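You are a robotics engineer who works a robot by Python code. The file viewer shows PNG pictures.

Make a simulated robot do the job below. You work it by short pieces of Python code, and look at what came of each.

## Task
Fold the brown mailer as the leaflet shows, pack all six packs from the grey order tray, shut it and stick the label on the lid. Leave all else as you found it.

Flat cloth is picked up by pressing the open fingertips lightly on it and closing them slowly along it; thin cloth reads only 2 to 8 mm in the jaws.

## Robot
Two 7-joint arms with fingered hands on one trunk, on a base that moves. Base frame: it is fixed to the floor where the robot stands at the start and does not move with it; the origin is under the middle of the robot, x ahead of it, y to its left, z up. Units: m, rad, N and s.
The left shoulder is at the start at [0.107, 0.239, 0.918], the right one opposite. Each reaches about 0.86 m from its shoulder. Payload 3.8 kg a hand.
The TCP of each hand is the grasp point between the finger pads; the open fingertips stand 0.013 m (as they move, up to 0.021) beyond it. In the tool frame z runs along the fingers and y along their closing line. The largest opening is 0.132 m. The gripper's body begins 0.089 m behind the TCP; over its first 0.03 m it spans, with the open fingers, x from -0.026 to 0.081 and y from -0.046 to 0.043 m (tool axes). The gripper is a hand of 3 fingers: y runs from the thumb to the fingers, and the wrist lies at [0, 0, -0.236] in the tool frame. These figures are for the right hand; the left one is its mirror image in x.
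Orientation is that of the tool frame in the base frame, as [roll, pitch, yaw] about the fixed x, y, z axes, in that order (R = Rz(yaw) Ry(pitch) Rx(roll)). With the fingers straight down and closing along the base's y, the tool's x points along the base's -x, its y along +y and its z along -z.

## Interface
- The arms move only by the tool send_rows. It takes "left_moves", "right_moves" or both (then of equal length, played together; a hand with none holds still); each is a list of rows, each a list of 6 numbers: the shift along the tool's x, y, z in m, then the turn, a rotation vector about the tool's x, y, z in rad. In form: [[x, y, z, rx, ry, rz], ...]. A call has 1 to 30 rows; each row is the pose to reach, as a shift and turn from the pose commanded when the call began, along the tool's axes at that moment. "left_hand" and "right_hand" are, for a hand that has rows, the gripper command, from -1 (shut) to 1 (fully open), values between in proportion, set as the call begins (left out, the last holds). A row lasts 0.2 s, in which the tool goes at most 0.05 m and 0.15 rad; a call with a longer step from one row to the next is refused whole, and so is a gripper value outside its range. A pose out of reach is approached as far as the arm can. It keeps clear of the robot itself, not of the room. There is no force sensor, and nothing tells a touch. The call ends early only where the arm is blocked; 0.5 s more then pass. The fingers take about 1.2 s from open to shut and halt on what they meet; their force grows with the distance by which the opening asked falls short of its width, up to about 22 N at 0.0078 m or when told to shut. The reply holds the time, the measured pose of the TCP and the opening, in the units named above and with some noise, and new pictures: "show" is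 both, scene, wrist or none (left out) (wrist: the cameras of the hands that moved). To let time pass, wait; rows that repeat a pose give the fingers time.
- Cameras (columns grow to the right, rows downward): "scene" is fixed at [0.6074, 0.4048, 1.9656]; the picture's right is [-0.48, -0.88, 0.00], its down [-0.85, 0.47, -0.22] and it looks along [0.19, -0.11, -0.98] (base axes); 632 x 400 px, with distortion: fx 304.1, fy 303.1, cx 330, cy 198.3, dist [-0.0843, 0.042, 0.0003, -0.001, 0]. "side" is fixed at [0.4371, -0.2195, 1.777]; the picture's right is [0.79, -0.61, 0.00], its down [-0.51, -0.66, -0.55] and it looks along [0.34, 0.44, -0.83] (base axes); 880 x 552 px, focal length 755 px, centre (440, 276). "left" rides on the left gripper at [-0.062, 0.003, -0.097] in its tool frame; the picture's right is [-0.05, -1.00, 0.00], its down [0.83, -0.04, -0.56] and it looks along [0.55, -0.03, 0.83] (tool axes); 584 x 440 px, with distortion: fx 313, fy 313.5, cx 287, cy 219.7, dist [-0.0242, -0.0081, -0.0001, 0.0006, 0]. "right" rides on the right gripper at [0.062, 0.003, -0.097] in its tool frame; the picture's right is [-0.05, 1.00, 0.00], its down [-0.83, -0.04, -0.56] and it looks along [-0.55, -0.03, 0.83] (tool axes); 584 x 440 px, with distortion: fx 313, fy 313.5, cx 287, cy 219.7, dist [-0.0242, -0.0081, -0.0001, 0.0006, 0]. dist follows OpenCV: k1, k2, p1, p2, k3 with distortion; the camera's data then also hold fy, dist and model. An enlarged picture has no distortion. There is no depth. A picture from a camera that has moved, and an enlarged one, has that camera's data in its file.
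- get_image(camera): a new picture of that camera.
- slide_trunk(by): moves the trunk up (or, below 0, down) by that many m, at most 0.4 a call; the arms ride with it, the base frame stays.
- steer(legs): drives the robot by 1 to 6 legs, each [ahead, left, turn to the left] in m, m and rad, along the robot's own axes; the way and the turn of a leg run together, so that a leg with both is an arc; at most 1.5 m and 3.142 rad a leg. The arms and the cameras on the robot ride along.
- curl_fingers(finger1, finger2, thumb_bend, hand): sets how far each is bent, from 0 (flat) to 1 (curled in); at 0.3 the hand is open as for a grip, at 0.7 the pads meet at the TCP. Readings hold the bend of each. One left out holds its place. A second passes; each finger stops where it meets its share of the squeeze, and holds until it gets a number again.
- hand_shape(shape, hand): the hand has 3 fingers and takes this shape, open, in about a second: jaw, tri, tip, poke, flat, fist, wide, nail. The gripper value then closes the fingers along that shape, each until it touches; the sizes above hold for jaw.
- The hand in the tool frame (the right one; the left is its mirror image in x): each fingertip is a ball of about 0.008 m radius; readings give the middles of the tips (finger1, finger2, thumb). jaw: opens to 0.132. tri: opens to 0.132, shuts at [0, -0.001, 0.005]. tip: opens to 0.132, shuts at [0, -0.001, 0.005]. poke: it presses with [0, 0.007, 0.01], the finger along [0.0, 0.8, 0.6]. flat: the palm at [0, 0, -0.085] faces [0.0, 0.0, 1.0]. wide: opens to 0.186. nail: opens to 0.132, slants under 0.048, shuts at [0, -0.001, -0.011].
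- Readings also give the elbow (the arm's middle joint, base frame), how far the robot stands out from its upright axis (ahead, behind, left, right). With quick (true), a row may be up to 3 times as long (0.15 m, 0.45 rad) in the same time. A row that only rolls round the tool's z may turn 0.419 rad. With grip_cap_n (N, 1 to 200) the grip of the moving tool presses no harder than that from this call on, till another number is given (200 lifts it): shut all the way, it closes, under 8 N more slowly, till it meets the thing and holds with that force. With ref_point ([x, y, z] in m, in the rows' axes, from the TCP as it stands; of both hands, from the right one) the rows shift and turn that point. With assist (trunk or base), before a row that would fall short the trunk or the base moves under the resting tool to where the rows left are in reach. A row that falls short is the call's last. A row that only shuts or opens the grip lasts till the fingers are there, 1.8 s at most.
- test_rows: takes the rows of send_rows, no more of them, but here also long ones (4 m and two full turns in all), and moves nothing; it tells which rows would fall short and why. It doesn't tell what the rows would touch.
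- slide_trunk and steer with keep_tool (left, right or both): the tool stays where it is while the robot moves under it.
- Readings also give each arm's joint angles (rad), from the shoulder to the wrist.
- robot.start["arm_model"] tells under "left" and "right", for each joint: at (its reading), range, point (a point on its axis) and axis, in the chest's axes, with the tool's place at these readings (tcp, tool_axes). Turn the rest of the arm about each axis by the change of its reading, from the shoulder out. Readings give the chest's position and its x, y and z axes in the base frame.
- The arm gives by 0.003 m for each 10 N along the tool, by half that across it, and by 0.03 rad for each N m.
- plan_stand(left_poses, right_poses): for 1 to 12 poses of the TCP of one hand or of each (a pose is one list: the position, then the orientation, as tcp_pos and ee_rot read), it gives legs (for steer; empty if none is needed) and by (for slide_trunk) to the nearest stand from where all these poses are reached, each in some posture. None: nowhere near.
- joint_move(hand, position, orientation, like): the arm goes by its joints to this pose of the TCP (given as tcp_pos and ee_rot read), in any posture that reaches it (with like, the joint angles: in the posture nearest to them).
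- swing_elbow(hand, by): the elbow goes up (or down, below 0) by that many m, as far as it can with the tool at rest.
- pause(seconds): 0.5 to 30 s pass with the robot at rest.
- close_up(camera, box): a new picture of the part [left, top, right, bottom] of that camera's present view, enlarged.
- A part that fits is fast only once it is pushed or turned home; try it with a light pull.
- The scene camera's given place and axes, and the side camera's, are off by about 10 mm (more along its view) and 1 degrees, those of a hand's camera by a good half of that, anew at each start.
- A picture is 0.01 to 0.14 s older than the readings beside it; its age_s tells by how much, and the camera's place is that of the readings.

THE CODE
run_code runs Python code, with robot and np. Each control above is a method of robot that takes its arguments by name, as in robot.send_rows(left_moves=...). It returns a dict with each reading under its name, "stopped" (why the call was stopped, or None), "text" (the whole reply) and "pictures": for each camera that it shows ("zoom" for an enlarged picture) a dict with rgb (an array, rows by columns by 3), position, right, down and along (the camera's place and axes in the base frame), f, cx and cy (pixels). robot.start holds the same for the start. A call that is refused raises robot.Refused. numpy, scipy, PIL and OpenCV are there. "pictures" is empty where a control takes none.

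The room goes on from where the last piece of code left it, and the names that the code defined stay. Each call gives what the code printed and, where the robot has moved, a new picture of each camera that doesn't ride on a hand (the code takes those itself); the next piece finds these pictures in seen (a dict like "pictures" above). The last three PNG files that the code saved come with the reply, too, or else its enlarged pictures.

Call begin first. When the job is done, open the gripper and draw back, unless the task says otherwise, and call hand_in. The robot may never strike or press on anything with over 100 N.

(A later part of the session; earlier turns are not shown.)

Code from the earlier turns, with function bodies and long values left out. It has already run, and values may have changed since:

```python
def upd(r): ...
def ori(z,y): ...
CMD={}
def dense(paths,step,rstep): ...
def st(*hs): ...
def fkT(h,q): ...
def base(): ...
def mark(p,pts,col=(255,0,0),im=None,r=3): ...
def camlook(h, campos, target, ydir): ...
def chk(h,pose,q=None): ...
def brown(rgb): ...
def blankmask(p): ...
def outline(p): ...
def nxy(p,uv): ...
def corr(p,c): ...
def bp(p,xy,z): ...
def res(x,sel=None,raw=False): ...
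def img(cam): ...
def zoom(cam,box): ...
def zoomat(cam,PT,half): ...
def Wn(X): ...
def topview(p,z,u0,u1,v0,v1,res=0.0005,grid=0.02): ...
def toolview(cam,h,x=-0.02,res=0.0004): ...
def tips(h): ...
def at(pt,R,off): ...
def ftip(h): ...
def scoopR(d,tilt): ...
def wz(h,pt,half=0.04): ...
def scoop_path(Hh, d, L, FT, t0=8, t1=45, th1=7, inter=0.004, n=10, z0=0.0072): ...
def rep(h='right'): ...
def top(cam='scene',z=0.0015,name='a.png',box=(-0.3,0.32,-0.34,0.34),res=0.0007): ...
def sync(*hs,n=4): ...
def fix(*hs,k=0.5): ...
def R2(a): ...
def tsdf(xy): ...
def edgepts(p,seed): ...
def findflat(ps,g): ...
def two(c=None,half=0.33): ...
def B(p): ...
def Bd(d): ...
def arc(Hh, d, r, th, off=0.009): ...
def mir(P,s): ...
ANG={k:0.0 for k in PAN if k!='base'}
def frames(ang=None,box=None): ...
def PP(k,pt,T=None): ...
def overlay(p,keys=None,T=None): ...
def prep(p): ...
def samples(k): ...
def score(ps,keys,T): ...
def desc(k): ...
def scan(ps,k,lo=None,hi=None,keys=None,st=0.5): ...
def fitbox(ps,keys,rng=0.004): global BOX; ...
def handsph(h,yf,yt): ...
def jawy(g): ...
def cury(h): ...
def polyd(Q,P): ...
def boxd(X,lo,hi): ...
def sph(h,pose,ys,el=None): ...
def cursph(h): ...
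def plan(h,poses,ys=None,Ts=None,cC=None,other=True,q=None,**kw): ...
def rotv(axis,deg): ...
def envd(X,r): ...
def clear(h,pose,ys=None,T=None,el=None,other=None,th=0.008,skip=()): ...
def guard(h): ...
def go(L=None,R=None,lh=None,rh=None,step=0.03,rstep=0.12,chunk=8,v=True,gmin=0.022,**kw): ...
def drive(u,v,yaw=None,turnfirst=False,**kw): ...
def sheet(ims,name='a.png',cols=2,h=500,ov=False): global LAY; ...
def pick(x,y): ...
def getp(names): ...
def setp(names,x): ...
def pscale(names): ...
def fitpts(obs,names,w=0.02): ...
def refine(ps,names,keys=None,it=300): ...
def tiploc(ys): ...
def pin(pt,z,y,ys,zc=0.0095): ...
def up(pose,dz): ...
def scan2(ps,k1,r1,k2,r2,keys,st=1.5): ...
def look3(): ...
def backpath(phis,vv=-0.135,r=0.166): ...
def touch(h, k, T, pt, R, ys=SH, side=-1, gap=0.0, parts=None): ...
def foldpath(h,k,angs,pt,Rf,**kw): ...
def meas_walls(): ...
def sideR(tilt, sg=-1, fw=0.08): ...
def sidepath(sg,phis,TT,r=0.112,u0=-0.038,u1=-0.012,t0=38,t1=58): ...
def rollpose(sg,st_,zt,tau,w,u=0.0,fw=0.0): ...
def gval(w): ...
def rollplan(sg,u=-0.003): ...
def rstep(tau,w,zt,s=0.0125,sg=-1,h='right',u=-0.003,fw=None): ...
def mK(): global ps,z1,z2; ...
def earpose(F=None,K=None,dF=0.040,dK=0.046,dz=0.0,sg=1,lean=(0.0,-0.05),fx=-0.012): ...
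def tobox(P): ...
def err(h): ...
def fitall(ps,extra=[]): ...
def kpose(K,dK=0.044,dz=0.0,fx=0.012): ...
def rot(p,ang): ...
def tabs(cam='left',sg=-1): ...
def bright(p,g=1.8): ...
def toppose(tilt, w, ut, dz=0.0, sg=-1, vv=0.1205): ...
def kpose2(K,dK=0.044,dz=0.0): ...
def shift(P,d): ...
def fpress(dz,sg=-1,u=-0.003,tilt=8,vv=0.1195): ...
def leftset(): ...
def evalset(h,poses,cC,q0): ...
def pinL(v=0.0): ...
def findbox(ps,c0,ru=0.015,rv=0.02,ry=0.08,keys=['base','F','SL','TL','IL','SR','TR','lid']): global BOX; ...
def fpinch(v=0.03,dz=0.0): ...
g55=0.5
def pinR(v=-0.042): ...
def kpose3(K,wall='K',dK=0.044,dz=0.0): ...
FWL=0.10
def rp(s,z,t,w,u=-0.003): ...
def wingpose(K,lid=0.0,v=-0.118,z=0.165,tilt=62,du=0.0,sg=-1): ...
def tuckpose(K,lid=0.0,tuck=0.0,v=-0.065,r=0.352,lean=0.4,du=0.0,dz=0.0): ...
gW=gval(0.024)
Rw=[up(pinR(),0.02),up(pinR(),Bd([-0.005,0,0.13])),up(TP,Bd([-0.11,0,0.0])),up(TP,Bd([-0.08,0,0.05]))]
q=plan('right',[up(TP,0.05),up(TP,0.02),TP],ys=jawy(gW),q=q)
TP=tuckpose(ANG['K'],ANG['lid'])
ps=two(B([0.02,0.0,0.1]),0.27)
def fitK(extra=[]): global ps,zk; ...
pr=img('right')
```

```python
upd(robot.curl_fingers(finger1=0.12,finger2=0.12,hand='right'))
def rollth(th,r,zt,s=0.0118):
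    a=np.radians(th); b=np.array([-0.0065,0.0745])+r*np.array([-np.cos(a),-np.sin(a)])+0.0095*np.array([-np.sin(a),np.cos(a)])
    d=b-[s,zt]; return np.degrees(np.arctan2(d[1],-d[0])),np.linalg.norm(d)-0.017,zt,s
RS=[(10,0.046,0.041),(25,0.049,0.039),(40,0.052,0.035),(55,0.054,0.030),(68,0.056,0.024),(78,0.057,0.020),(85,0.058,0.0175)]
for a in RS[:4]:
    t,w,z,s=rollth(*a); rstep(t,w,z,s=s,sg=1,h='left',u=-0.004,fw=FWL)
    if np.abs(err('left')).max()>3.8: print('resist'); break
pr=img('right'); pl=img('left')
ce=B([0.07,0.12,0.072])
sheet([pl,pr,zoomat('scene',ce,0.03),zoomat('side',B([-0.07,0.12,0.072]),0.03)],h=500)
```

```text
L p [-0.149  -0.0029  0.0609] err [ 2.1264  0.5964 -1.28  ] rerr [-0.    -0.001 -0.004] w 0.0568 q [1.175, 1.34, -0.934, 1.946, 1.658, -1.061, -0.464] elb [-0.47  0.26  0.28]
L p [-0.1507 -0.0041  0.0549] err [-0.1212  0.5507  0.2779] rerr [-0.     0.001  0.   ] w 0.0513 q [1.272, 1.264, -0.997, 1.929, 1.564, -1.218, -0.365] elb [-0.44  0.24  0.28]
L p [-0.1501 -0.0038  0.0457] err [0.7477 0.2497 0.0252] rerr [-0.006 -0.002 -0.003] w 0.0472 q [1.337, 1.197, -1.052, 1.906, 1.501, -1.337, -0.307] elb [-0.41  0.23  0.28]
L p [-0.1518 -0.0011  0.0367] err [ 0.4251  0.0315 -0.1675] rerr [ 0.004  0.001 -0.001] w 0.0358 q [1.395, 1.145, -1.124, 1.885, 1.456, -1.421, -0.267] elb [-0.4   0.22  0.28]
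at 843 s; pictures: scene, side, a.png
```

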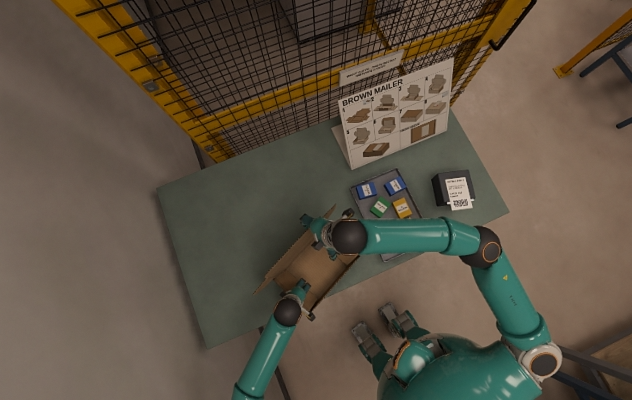

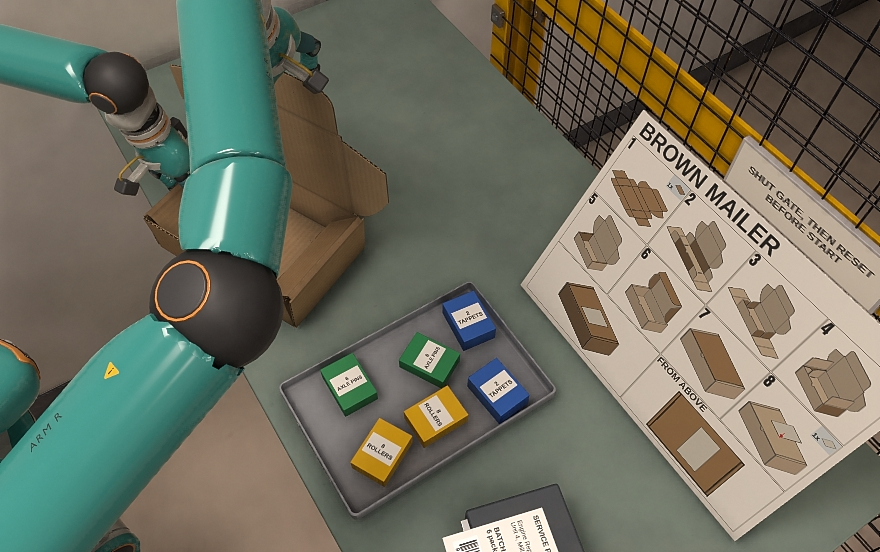

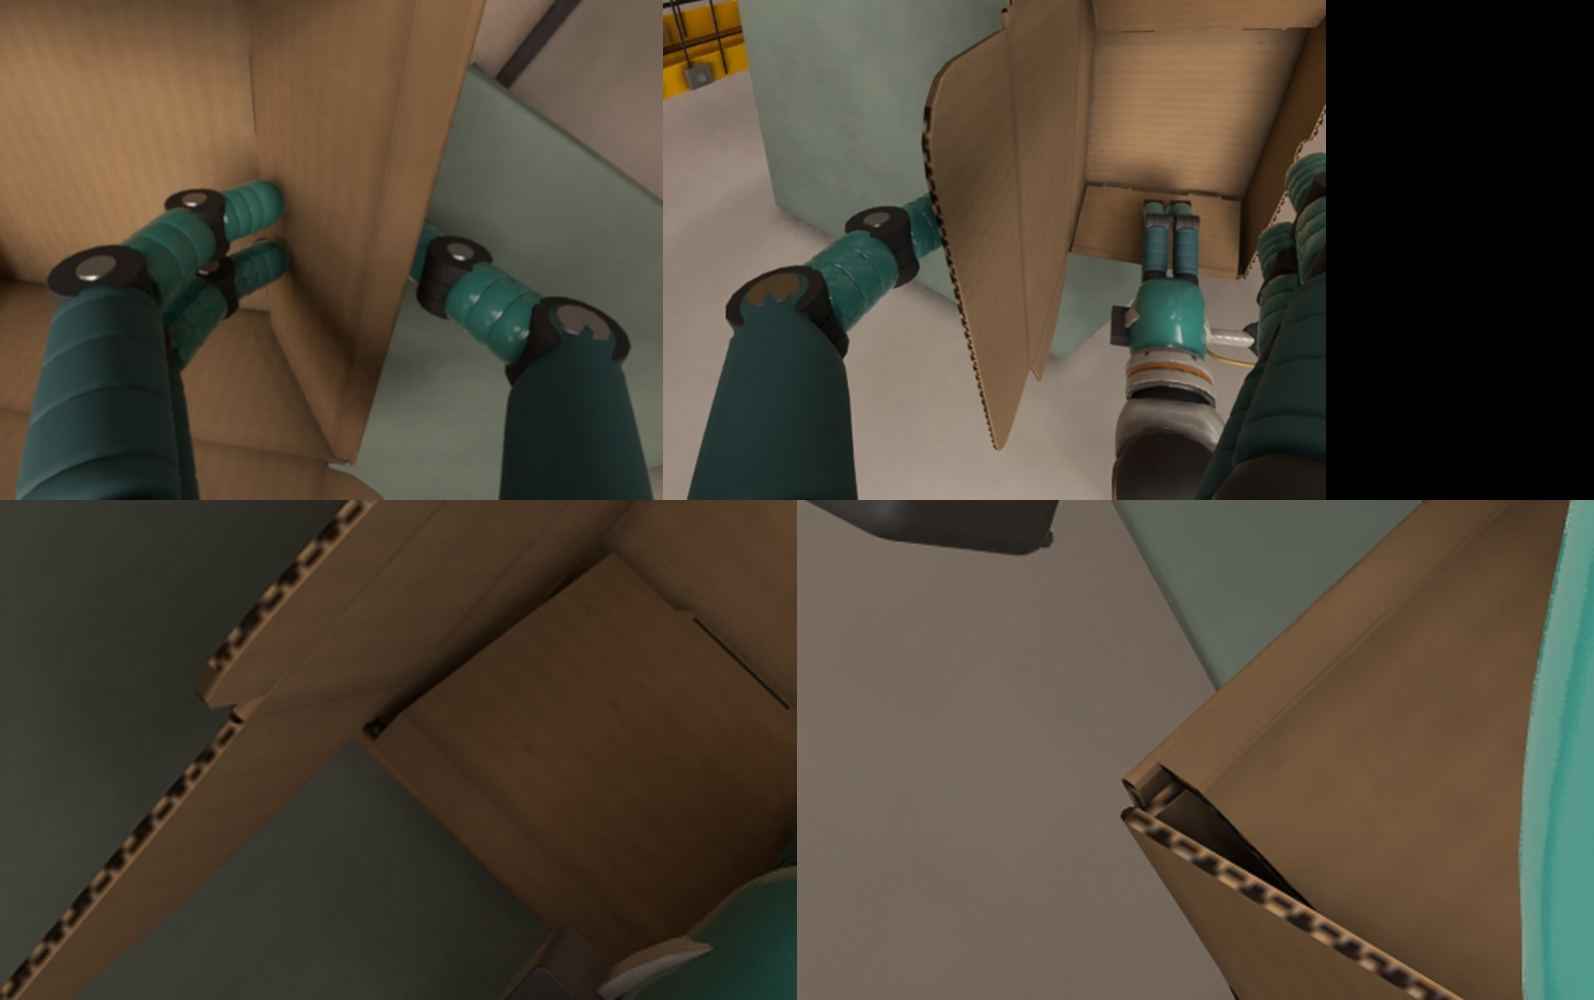

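```python
out=[]
for a in RS[4:]:
    t,w,z,s=rollth(*a); rstep(t,w,z,s=s-0.001,sg=1,h='left',u=-0.004,fw=FWL); upd(robot.pause(seconds=0.5))
    out+=[bright(x,1.5) for x in tabs('right',1)]
    if np.abs(err('left')).max()>3.8: print('resist'); break
print(tobox(tips('left')))
sheet(out,h=440)
```

```text
L p [-0.1517  0.0017  0.0291] err [ 1.8338 -0.1216  0.0333] rerr [-0.002 -0.    -0.002] w 0.0285 q [1.407, 1.119, -1.148, 1.868, 1.435, -1.456, -0.258] elb [-0.39  0.21  0.28]
L p [-0.1547  0.0054  0.0257] err [ 0.6537 -0.2995  1.351 ] rerr [-0.001 -0.002 -0.002] w 0.0267 q [1.407, 1.112, -1.161, 1.862, 1.422, -1.47, -0.258] elb [-0.39  0.21  0.28]
L p [-0.154   0.0069  0.0259] err [ 2.6664 -1.6887  4.3948] rerr [-0.007 -0.007 -0.003] w 0.0253 q [1.41, 1.112, -1.162, 1.862, 1.419, -1.478, -0.258] elb [-0.39  0.21  0.28]
resist
[[-0.0139  0.0967  0.0208]
 [ 0.0102  0.0967  0.024 ]
 [-0.0023  0.1339  0.0227]]
at 847 s; pictures: scene, side, a.png
```

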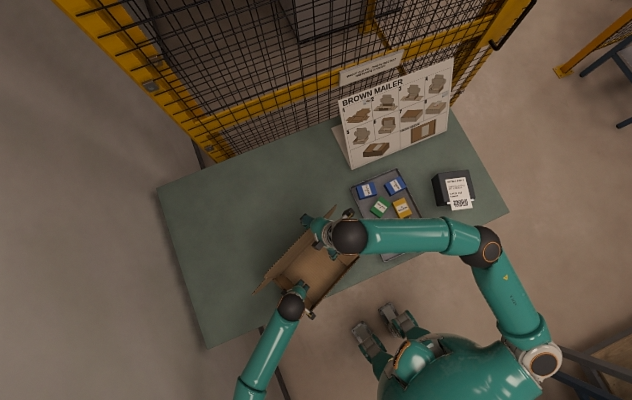

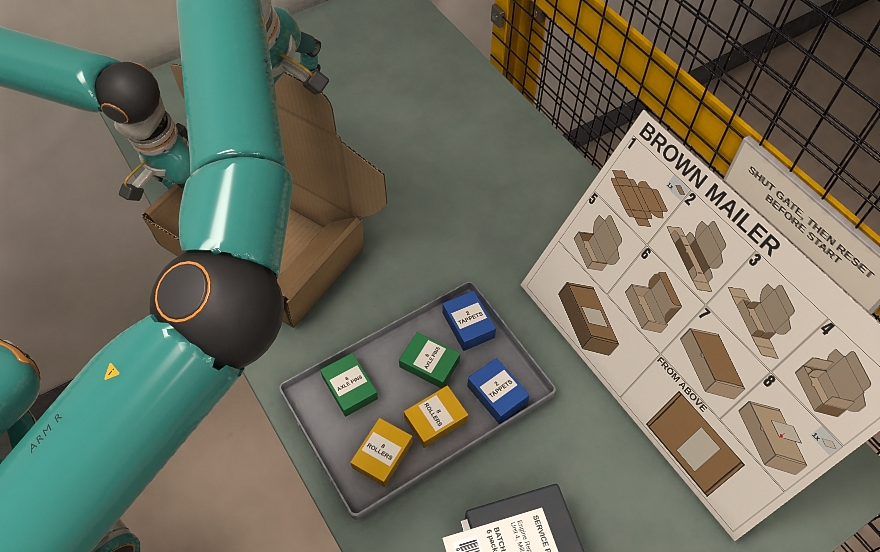

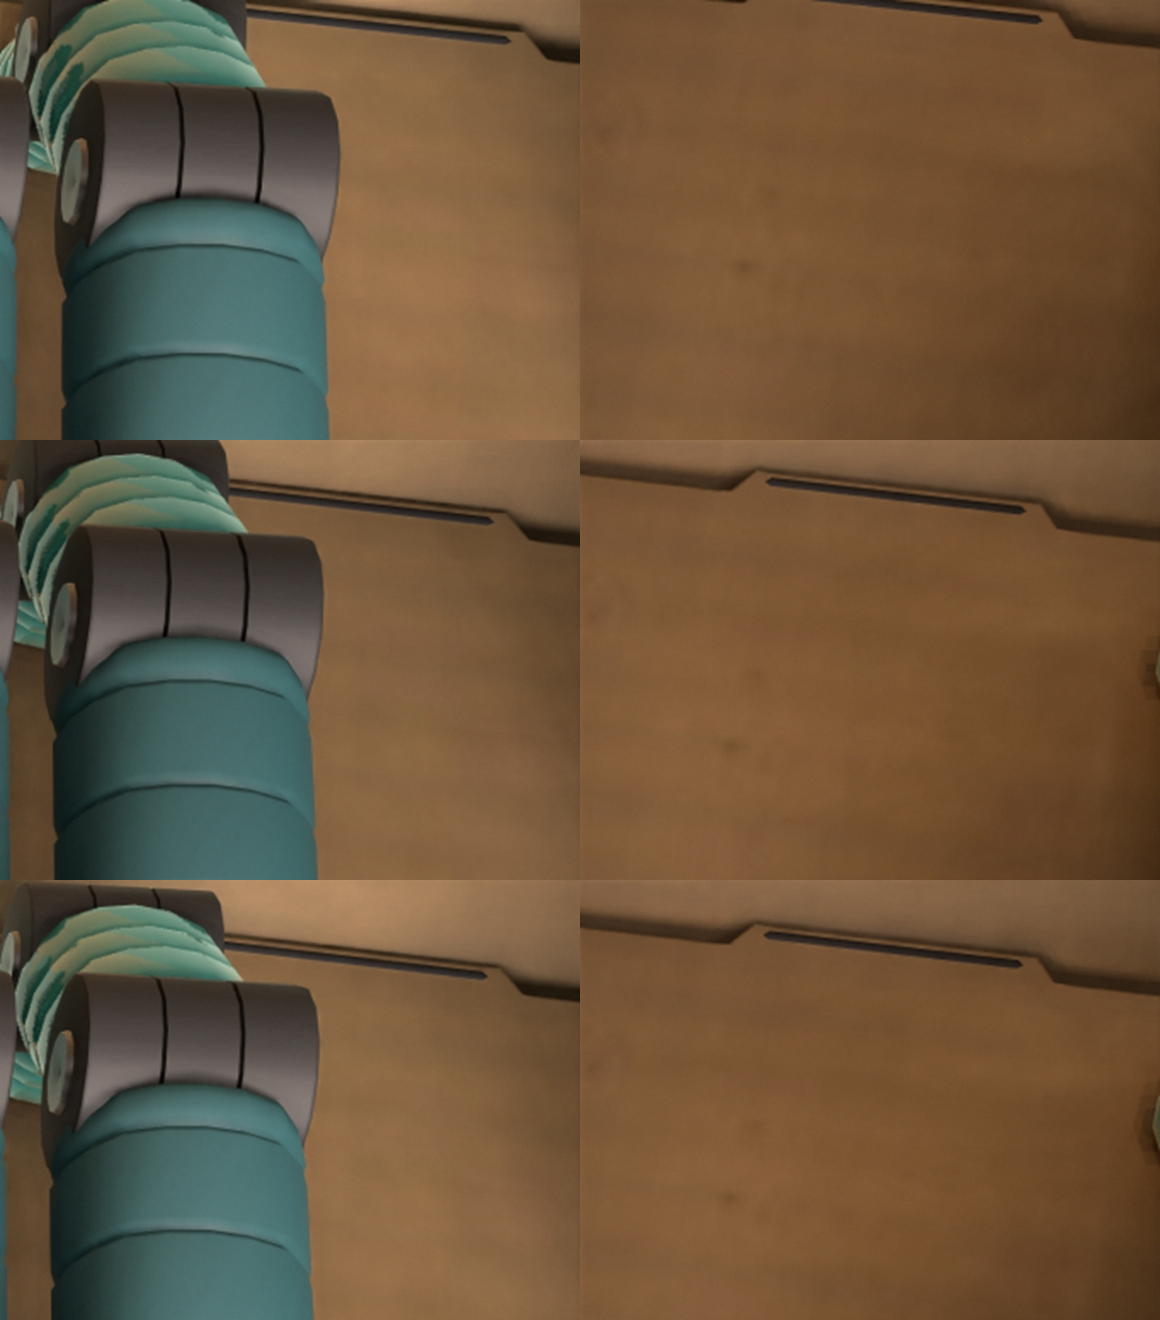

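```python
out=[]
Pq=rollpose(1,0.0108,0.0235,0,0.016,u=-0.003,fw=FWL)
go(L=Pq,step=0.002); upd(robot.pause(seconds=0.5)); st('left'); out+=[bright(x,1.5) for x in tabs('right',1)]
Pq=rollpose(1,0.0108,0.0245,0,0.012,u=-0.003,fw=FWL)
go(L=Pq,lh=-1,step=0.002); upd(robot.pause(seconds=0.8)); st('left'); out+=[bright(x,1.5) for x in tabs('right',1)]
print(tobox(tips('left')))
sheet(out+[img('left'),img('right')],h=440)
```

```text
L p [-0.1556  0.0084  0.0283] err [ 0.0831 -0.5521  0.8199] rerr [-0.006  0.    -0.002] w 0.0234 q [1.415, 1.115, -1.162, 1.866, 1.428, -1.489, -0.257] elb [-0.39  0.21  0.28]
L p [-0.1556  0.0083  0.0283] err [ 0.0918 -0.6517  0.8199] rerr [-0.006  0.    -0.002] w 0.0235 q [1.415, 1.114, -1.162, 1.866, 1.428, -1.489, -0.257] elb [-0.39  0.21  0.28]
L p [-0.1564  0.0105  0.0271] err [ 0.1237 -0.2324 -1.3801] rerr [-0.006  0.    -0.002] w 0.0229 q [1.412, 1.122, -1.161, 1.868, 1.428, -1.487, -0.262] elb [-0.39  0.21  0.28]
L p [-0.1565  0.0107  0.027 ] err [ 0.0067 -0.0418 -1.4801] rerr [-0.006  0.    -0.002] w 0.0226 q [1.412, 1.122, -1.161, 1.868, 1.428, -1.487, -0.262] elb [-0.39  0.21  0.28]
[[-0.0149  0.1038  0.0223]
 [ 0.0086  0.1039  0.0243]
 [-0.0027  0.1357  0.0239]]
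at 852 s; pictures: scene, side, a.png
```

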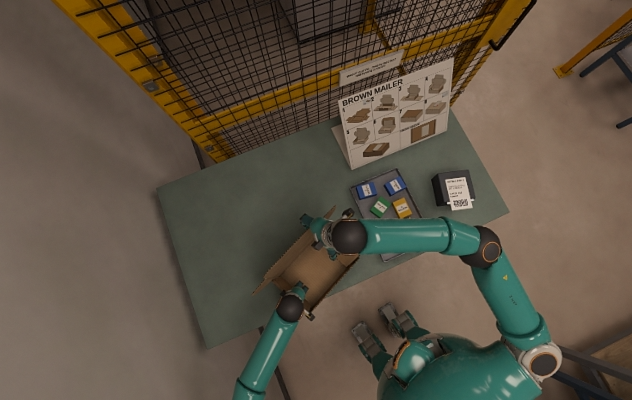

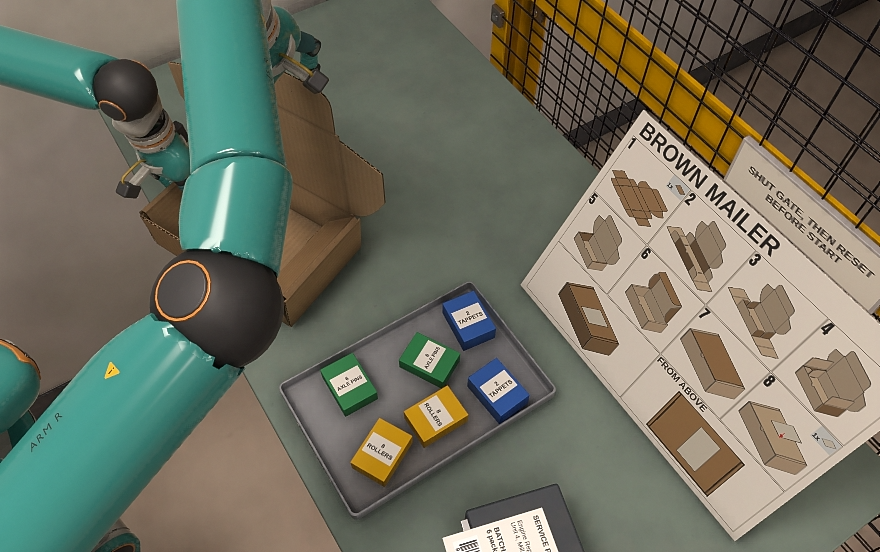

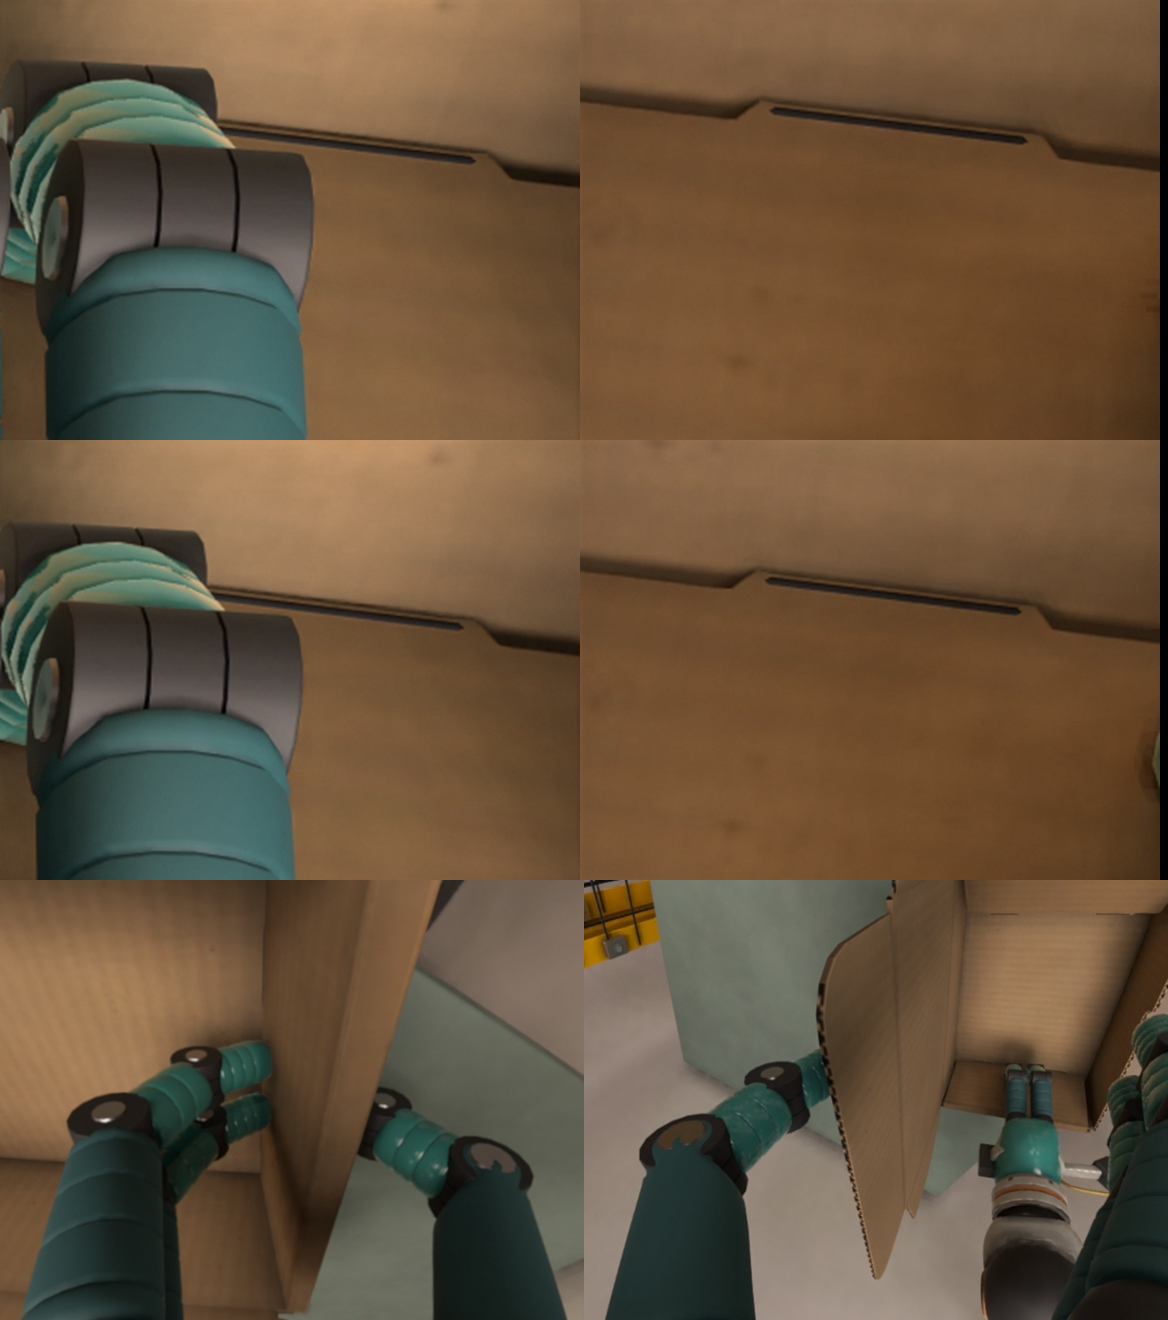

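```python
go(L=CMD['left'],lh=gval(0.03)); upd(robot.pause(seconds=0.5))
Pq=rollpose(1,0.0135,0.034,-17,0.029,u=-0.003,fw=FWL)
plan('left',[Pq],ys=jawy(gval(0.029)),skip=('IL',))
go(L=Pq,step=0.003,rstep=0.05); print(tobox(tips('left')))
out=[bright(x,1.5) for x in tabs('right',1)]
Pq2=rollpose(1,0.0115,0.034,-17,0.014,u=-0.003,fw=FWL)
go(L=Pq2,lh=-1,step=0.002); upd(robot.pause(seconds=0.8)); st('left'); out+=[bright(x,1.5) for x in tabs('right',1)]
print(tobox(tips('left')))
sheet(out+[img('left'),img('right')],h=440)
```

```text
L p [-0.1565  0.0107  0.0271] err [ 0.0067 -0.0418 -1.3801] rerr [-0.005  0.003 -0.002] w 0.0275 q [1.414, 1.121, -1.161, 1.866, 1.428, -1.489, -0.26] elb [-0.39  0.21  0.28]
0 [-0.154  0.005  0.031] q [ 1.5  0.9 -1.3  1.7  1.4 -1.7 -0.2]  el [-0.34  0.16  0.29] {'ftip>base': 8, 'ttip>eKL': 5, 'tD>eKL': 6, 'ttip>SL': 5, 'tM>SL': 8, 'tD>SL': 5}
L p [-0.153   0.0058  0.0294] err [ 1.0845  0.4493 -1.5355] rerr [ 0.005 -0.002 -0.001] w 0.0297 q [1.541, 0.92, -1.285, 1.733, 1.375, -1.754, -0.197] elb [-0.34  0.16  0.28]
[[-0.0135  0.0939  0.0165]
 [ 0.0106  0.0936  0.0185]
 [-0.0015  0.1401  0.0321]]
L p [-0.1558  0.0111  0.0314] err [ 0.4605  1.0222 -1.7283] rerr [-0.001 -0.    -0.004] w 0.0237 q [1.538, 0.935, -1.281, 1.745, 1.377, -1.752, -0.204] elb [-0.34  0.17  0.28]
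L p [-0.1558  0.0111  0.0314] err [ 0.4605  1.0222 -1.7283] rerr [-0.001 -0.    -0.004] w 0.0155 q [1.538, 0.935, -1.281, 1.745, 1.377, -1.752, -0.204] elb [-0.34  0.17  0.28]
[[-0.0143  0.1112  0.0243]
 [ 0.01    0.11    0.0261]
 [-0.0029  0.1314  0.0338]]
at 857 s; pictures: scene, side, a.png
```

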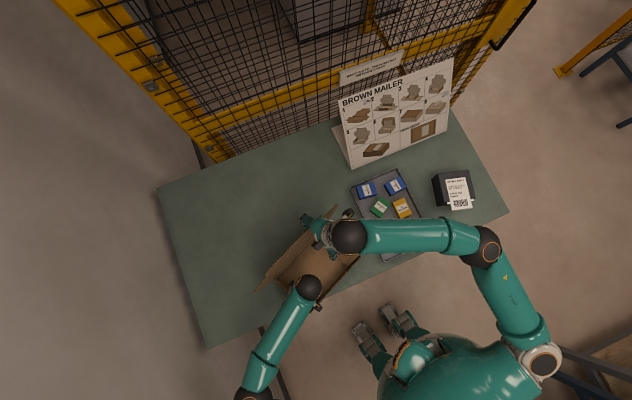

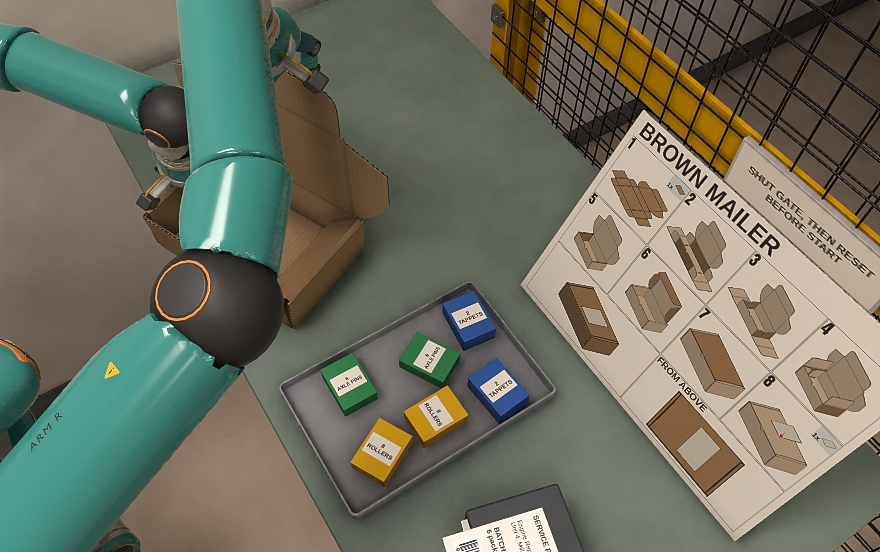

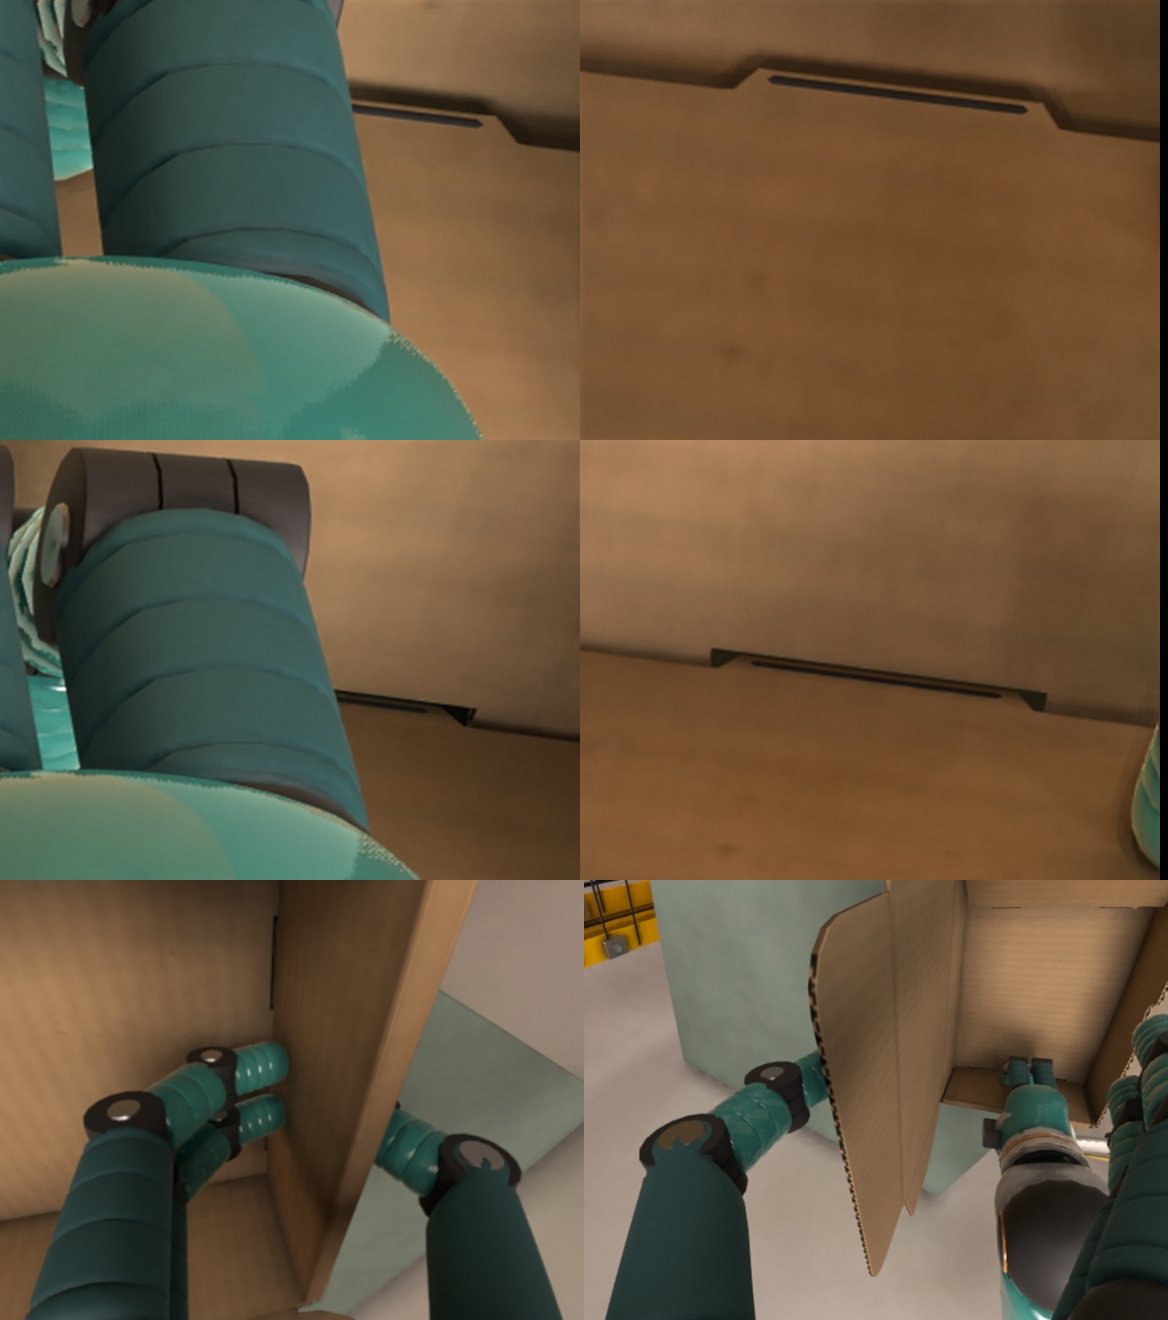

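```python
go(L=CMD['left'],lh=-1,grip_cap_n=3); upd(robot.pause(seconds=1.0)); st('left'); out=[bright(x,1.5) for x in tabs('right',1)][1:]
go(L=up(CMD['left'],-0.005),step=0.0015); out+=[bright(x,1.5) for x in tabs('right',1)][1:]
go(L=CMD['left'],lh=gval(0.032),grip_cap_n=200); upd(robot.pause(seconds=1.0)); st('left'); out+=[bright(x,1.5) for x in tabs('right',1)][1:]
out+=[bright(x,1.5) for x in tabs('left',1)][1:]
sheet(out+[img('left'),img('right')],h=440)
```

```text
L p [-0.1557  0.011   0.0313] err [ 0.4692  0.9226 -1.8283] rerr [-0.001  0.    -0.002] w 0.0129 q [1.538, 0.935, -1.281, 1.745, 1.377, -1.752, -0.202] elb [-0.34  0.17  0.28]
L p [-0.1556  0.011   0.0314] err [ 0.5688  0.9313 -1.7283] rerr [-0.001  0.    -0.002] w 0.0109 q [1.539, 0.934, -1.281, 1.745, 1.377, -1.754, -0.202] elb [-0.34  0.17  0.28]
L p [-0.1551  0.0102  0.0271] err [ 1.1451  0.0781 -1.0283] rerr [-0.001  0.    -0.002] w 0.0111 q [1.532, 0.934, -1.283, 1.744, 1.37, -1.749, -0.204] elb [-0.34  0.17  0.28]
L p [-0.1567  0.0104  0.0263] err [-0.4836  0.3376 -1.8283] rerr [ 0.     0.    -0.002] w 0.0325 q [1.531, 0.934, -1.285, 1.744, 1.368, -1.747, -0.204] elb [-0.34  0.17  0.28]
L p [-0.1567  0.0102  0.0264] err [-0.4662  0.1384 -1.7283] rerr [-0.001  0.    -0.002] w 0.0326 q [1.532, 0.934, -1.285, 1.744, 1.368, -1.747, -0.204] elb [-0.34  0.17  0.28]
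at 862 s; pictures: scene, side, a.png
```

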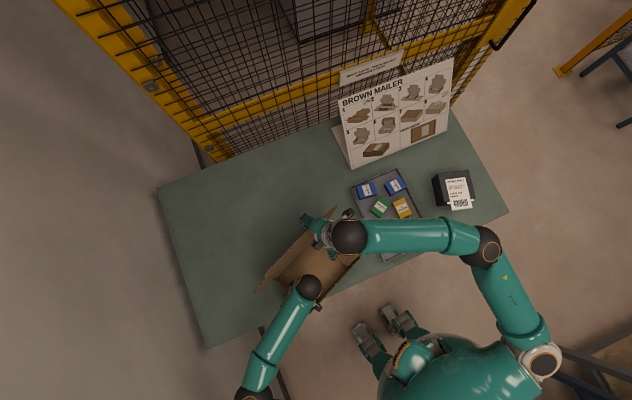

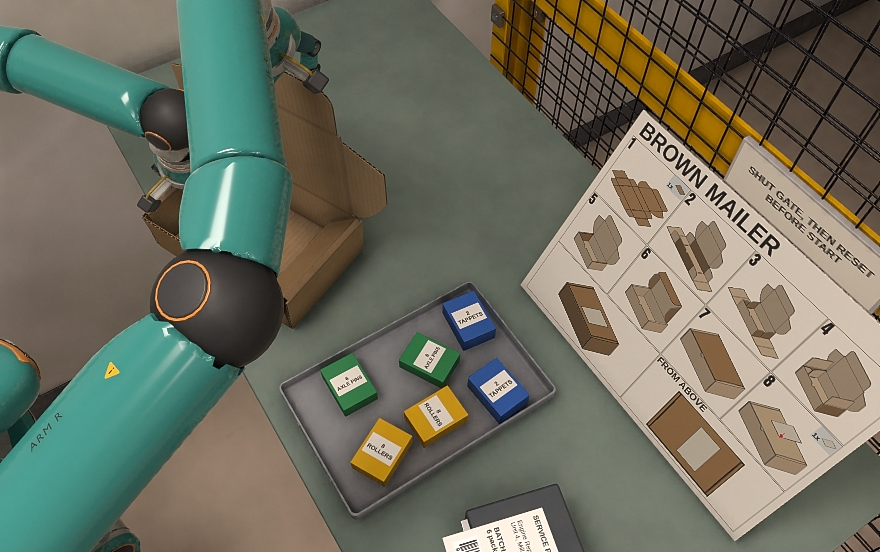

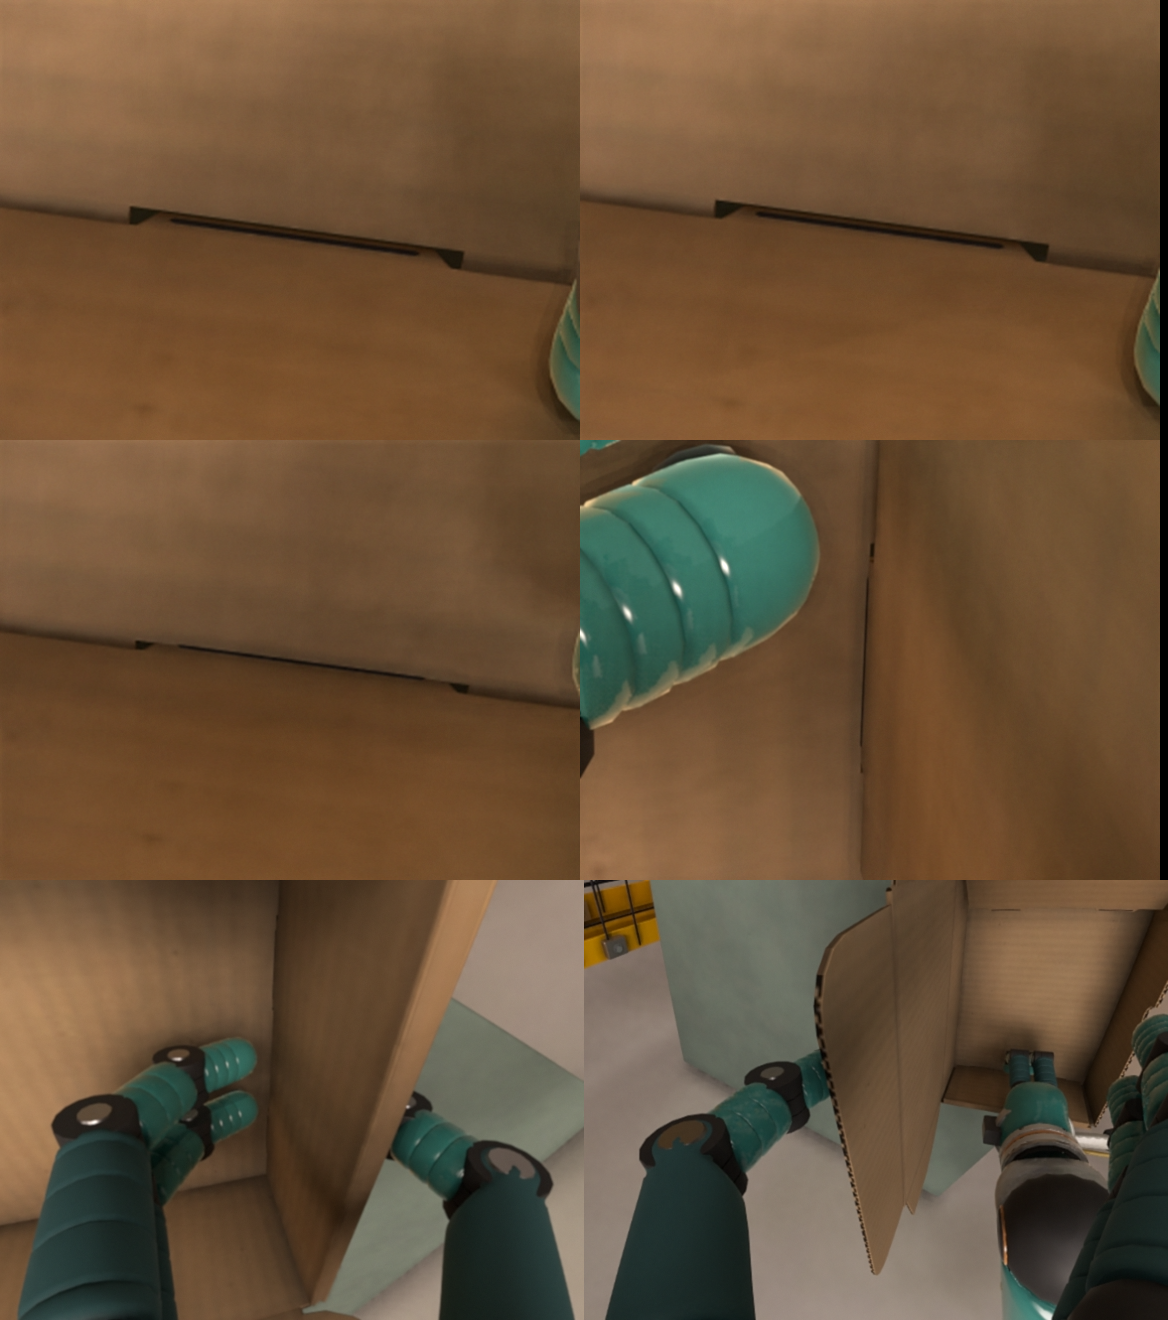

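```python
ANG.update(SL=90,TL=88,IL=92)
go(L=rollpose(1,0.022,0.034,0,0.032,u=-0.003,fw=FWL),step=0.004,rstep=0.06); go(L=up(CMD['left'],0.065),step=0.015)
ps=two(B([0.02,0.0,0.1]),0.27); pr=img('right'); pl=img('left')
refine(ps+[pr,pl],['u','v','yaw','F','K','lid'],keys=['base','F','lid','tuck','wL','wR','SL','TL','SR'])
g3=gval(0.032)
def fpress(dz,sg=-1,u=-0.003,tilt=8,vv=0.1185,fw=0.02): return at(B([u,sg*vv,0.0775+0.008+dz]),sideR(tilt,sg,fw),[0,jawy(g3)[0],0.005])
go(L=[fpress(0.012,1,u=-0.006),fpress(0.003,1,u=-0.006)],step=0.008)
out=[bright(x,1.5) for x in tabs('right',1)]; print(tobox(tips('left')))
for dz in(-0.002,-0.006,-0.011):
    go(L=fpress(dz,1,u=-0.006),step=0.0015); print(tobox(tips('left'))[:2].mean(0))
out+=[bright(x,1.5) for x in tabs('right',1)]
go(L=fpress(0.012,1,u=-0.006),step=0.003); upd(robot.pause(seconds=0.5))
out+=[bright(x,1.5) for x in tabs('right',1)]
sheet(out,h=440)
```

```text
L p [-0.1569  0.0124  0.0374] err [ 0.1575  0.5424 -0.5801] rerr [ 0.004  0.004 -0.003] w 0.0326 q [1.417, 1.121, -1.141, 1.868, 1.435, -1.518, -0.264] elb [-0.39  0.21  0.28]
L p [-0.1566  0.012   0.1037] err [0.3915 0.1613 0.7199] rerr [ 0.005  0.002 -0.002] w 0.0326 q [1.529, 1.154, -1.094, 1.859, 1.552, -1.62, -0.276] elb [-0.39  0.21  0.31]
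{'u': -0.1037, 'v': -0.0951, 'yaw': 0.4187, 'F': 86.9702, 'K': 89.6379, 'lid': 0.3451} 107.8
L p [-0.1676  0.0329  0.0905] err [-0.2398 -0.1712  0.3898] rerr [0.002 0.004 0.001] w 0.0326 q [1.407, 1.265, -1.026, 1.848, 1.66, -1.494, -0.424] elb [-0.42  0.24  0.31]
[[-0.0181  0.1185  0.0892]
 [ 0.0056  0.1193  0.0892]
 [-0.0067  0.1676  0.0834]]
L p [-0.167   0.0336  0.0856] err [0.3967 0.587  0.4898] rerr [-0.004  0.001 -0.004] w 0.0332 q [1.396, 1.265, -1.025, 1.845, 1.658, -1.484, -0.433] elb [-0.43  0.24  0.3 ]
[-0.0054  0.1193  0.0845]
L p [-0.1673  0.0327  0.0857] err [ 0.0764 -0.3444  4.5898] rerr [-0.01  -0.002 -0.004] w 0.0339 q [1.391, 1.269, -1.021, 1.847, 1.658, -1.475, -0.435] elb [-0.43  0.24  0.3 ]
[-0.0061  0.1183  0.0852]
L p [-0.1651  0.0312  0.0841] err [ 2.2165 -1.8642  7.9898] rerr [-0.018 -0.009 -0.003] w 0.0324 q [1.386, 1.267, -1.019, 1.848, 1.656, -1.466, -0.433] elb [-0.43  0.24  0.3 ]
[-0.005   0.1171  0.0828]
L p [-0.1665  0.0318  0.0985] err [ 0.8606 -1.2798 -0.6102] rerr [ 0.    -0.    -0.001] w 0.0331 q [1.417, 1.267, -1.011, 1.845, 1.672, -1.511, -0.424] elb [-0.43  0.23  0.31]
at 872 s; pictures: scene, side, a.png
```

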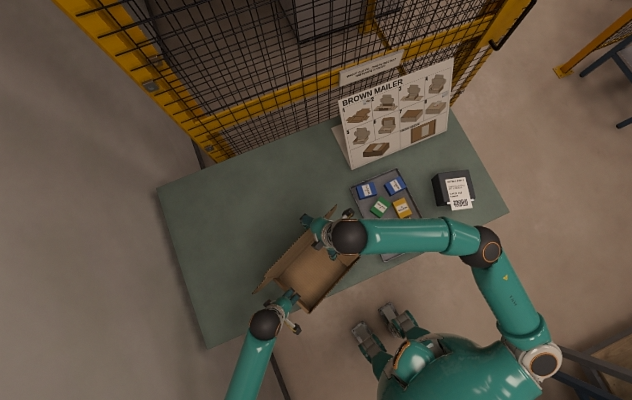

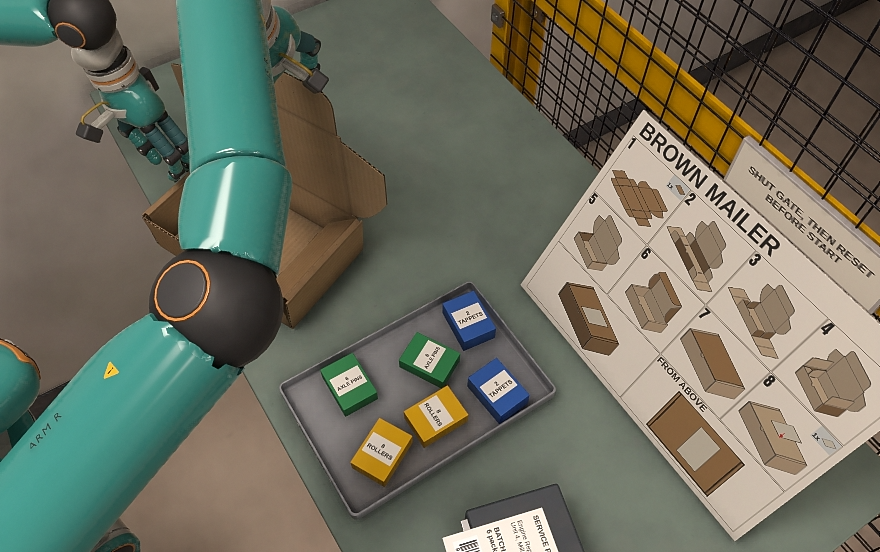

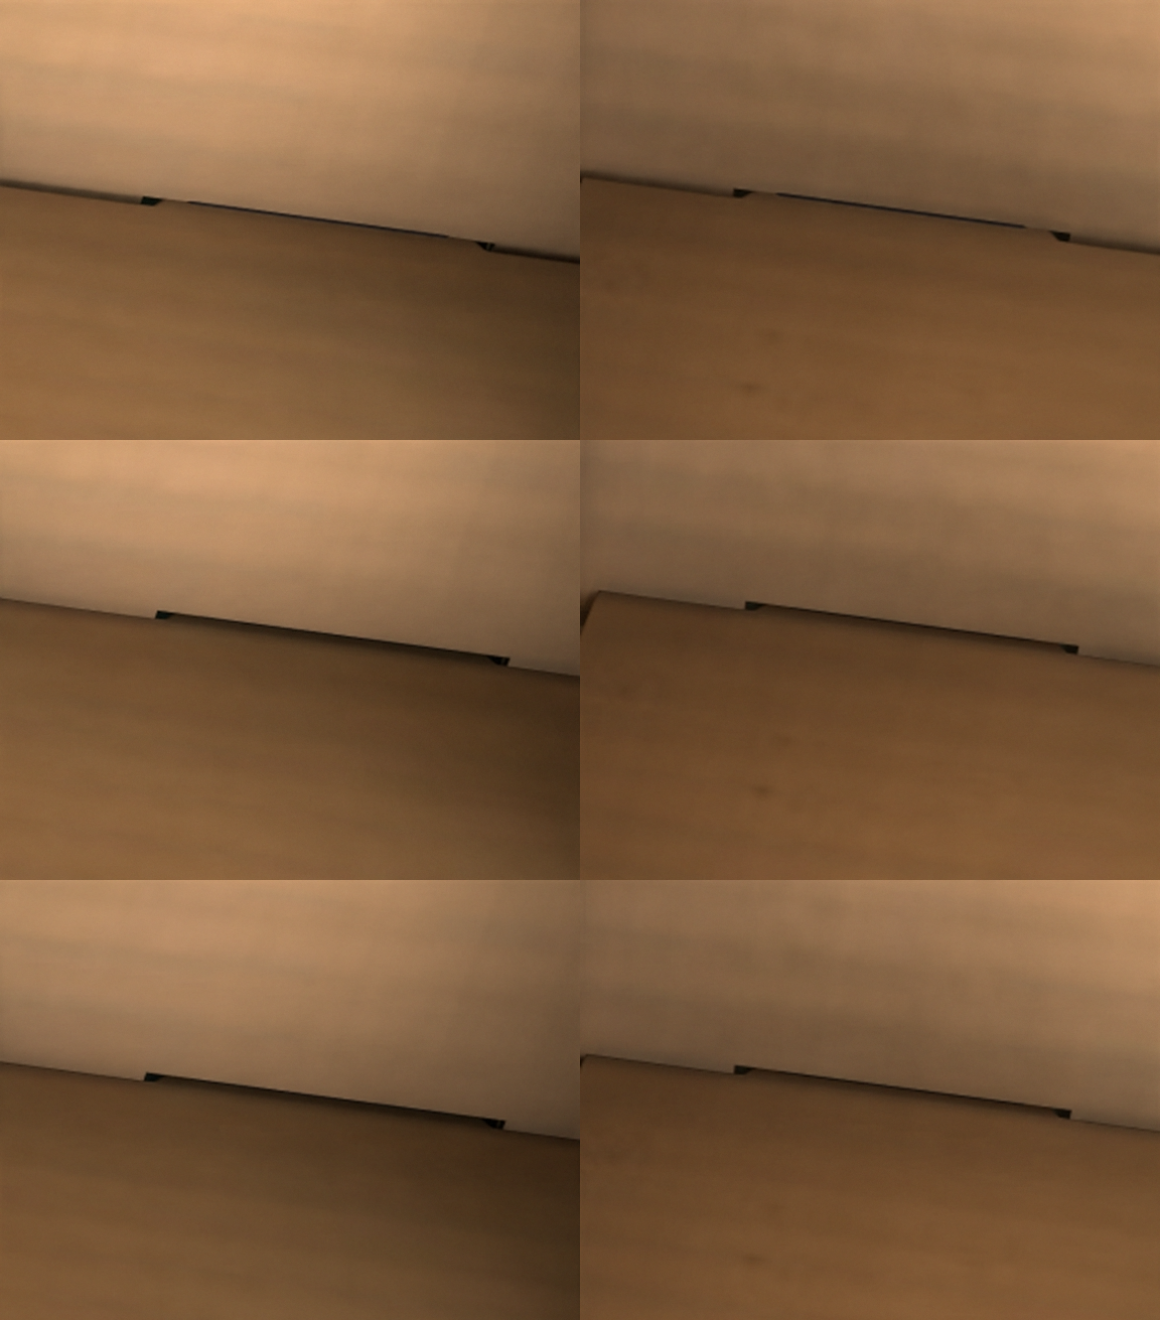

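```python
go(L=up(CMD['left'],Bd([-0.02,0.01,0.03])))
go(R=tuckpose(84,0,du=0.004),step=0.004); go(R=up(CMD['right'],0.045),step=0.015)
out=[bright(x,1.5) for x in tabs('right',1)]
go(R=up(CMD['right'],Bd([-0.09,-0.03,0.0])),rh=gval(0.06))
ps=two(B([0.02,0.0,0.1]),0.27); pr=img('right'); 
scan(ps,'K',82,92,keys=['K','lid','tuck','wL','wR'])
refine(ps+[pr],['u','v','yaw','F','K','lid'],keys=['base','F','lid','tuck','wL','wR','SL','TL','SR'])
sheet(out+[ps[1],pr],h=440,ov=True)
```

```text
L p [-0.1879  0.0326  0.1273] err [ 1.7447 -1.4456 -1.8102] rerr [ 0.    -0.    -0.001] w 0.0331 q [1.461, 1.342, -0.997, 1.922, 1.744, -1.538, -0.394] elb [-0.44  0.24  0.33]
R p [ 0.023  -0.11    0.2759] err [-0.0521  0.3111 -0.7928] rerr [ 0.     0.004 -0.003] w 0.1 q [2.142, 0.356, -1.332, 0.675, 1.73, -1.431, -2.557] elb [-0.23 -0.39  0.42]
R p [ 0.0234 -0.1117  0.3203] err [ 0.2948 -1.3651 -1.3928] rerr [ 0.     0.004 -0.003] w 0.1 q [2.227, 0.253, -1.292, 0.393, 1.738, -1.525, -2.704] elb [-0.25 -0.36  0.43]
R p [-0.0474 -0.1749  0.3197] err [-0.4536 -0.5542 -1.9928] rerr [ 0.     0.001 -0.005] w 0.0718 q [2.182, 0.709, -1.309, 1.281, 1.78, -1.477, -2.267] elb [-0.22 -0.5   0.46]
K 90.0 q 19.0/10.0; {'u': -0.1016, 'v': -0.0974, 'yaw': 0.4111, 'F': 85.6427, 'K': 89.4904, 'lid': 1.0756} 102.4
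at 878 s; pictures: scene, side, a.png
```

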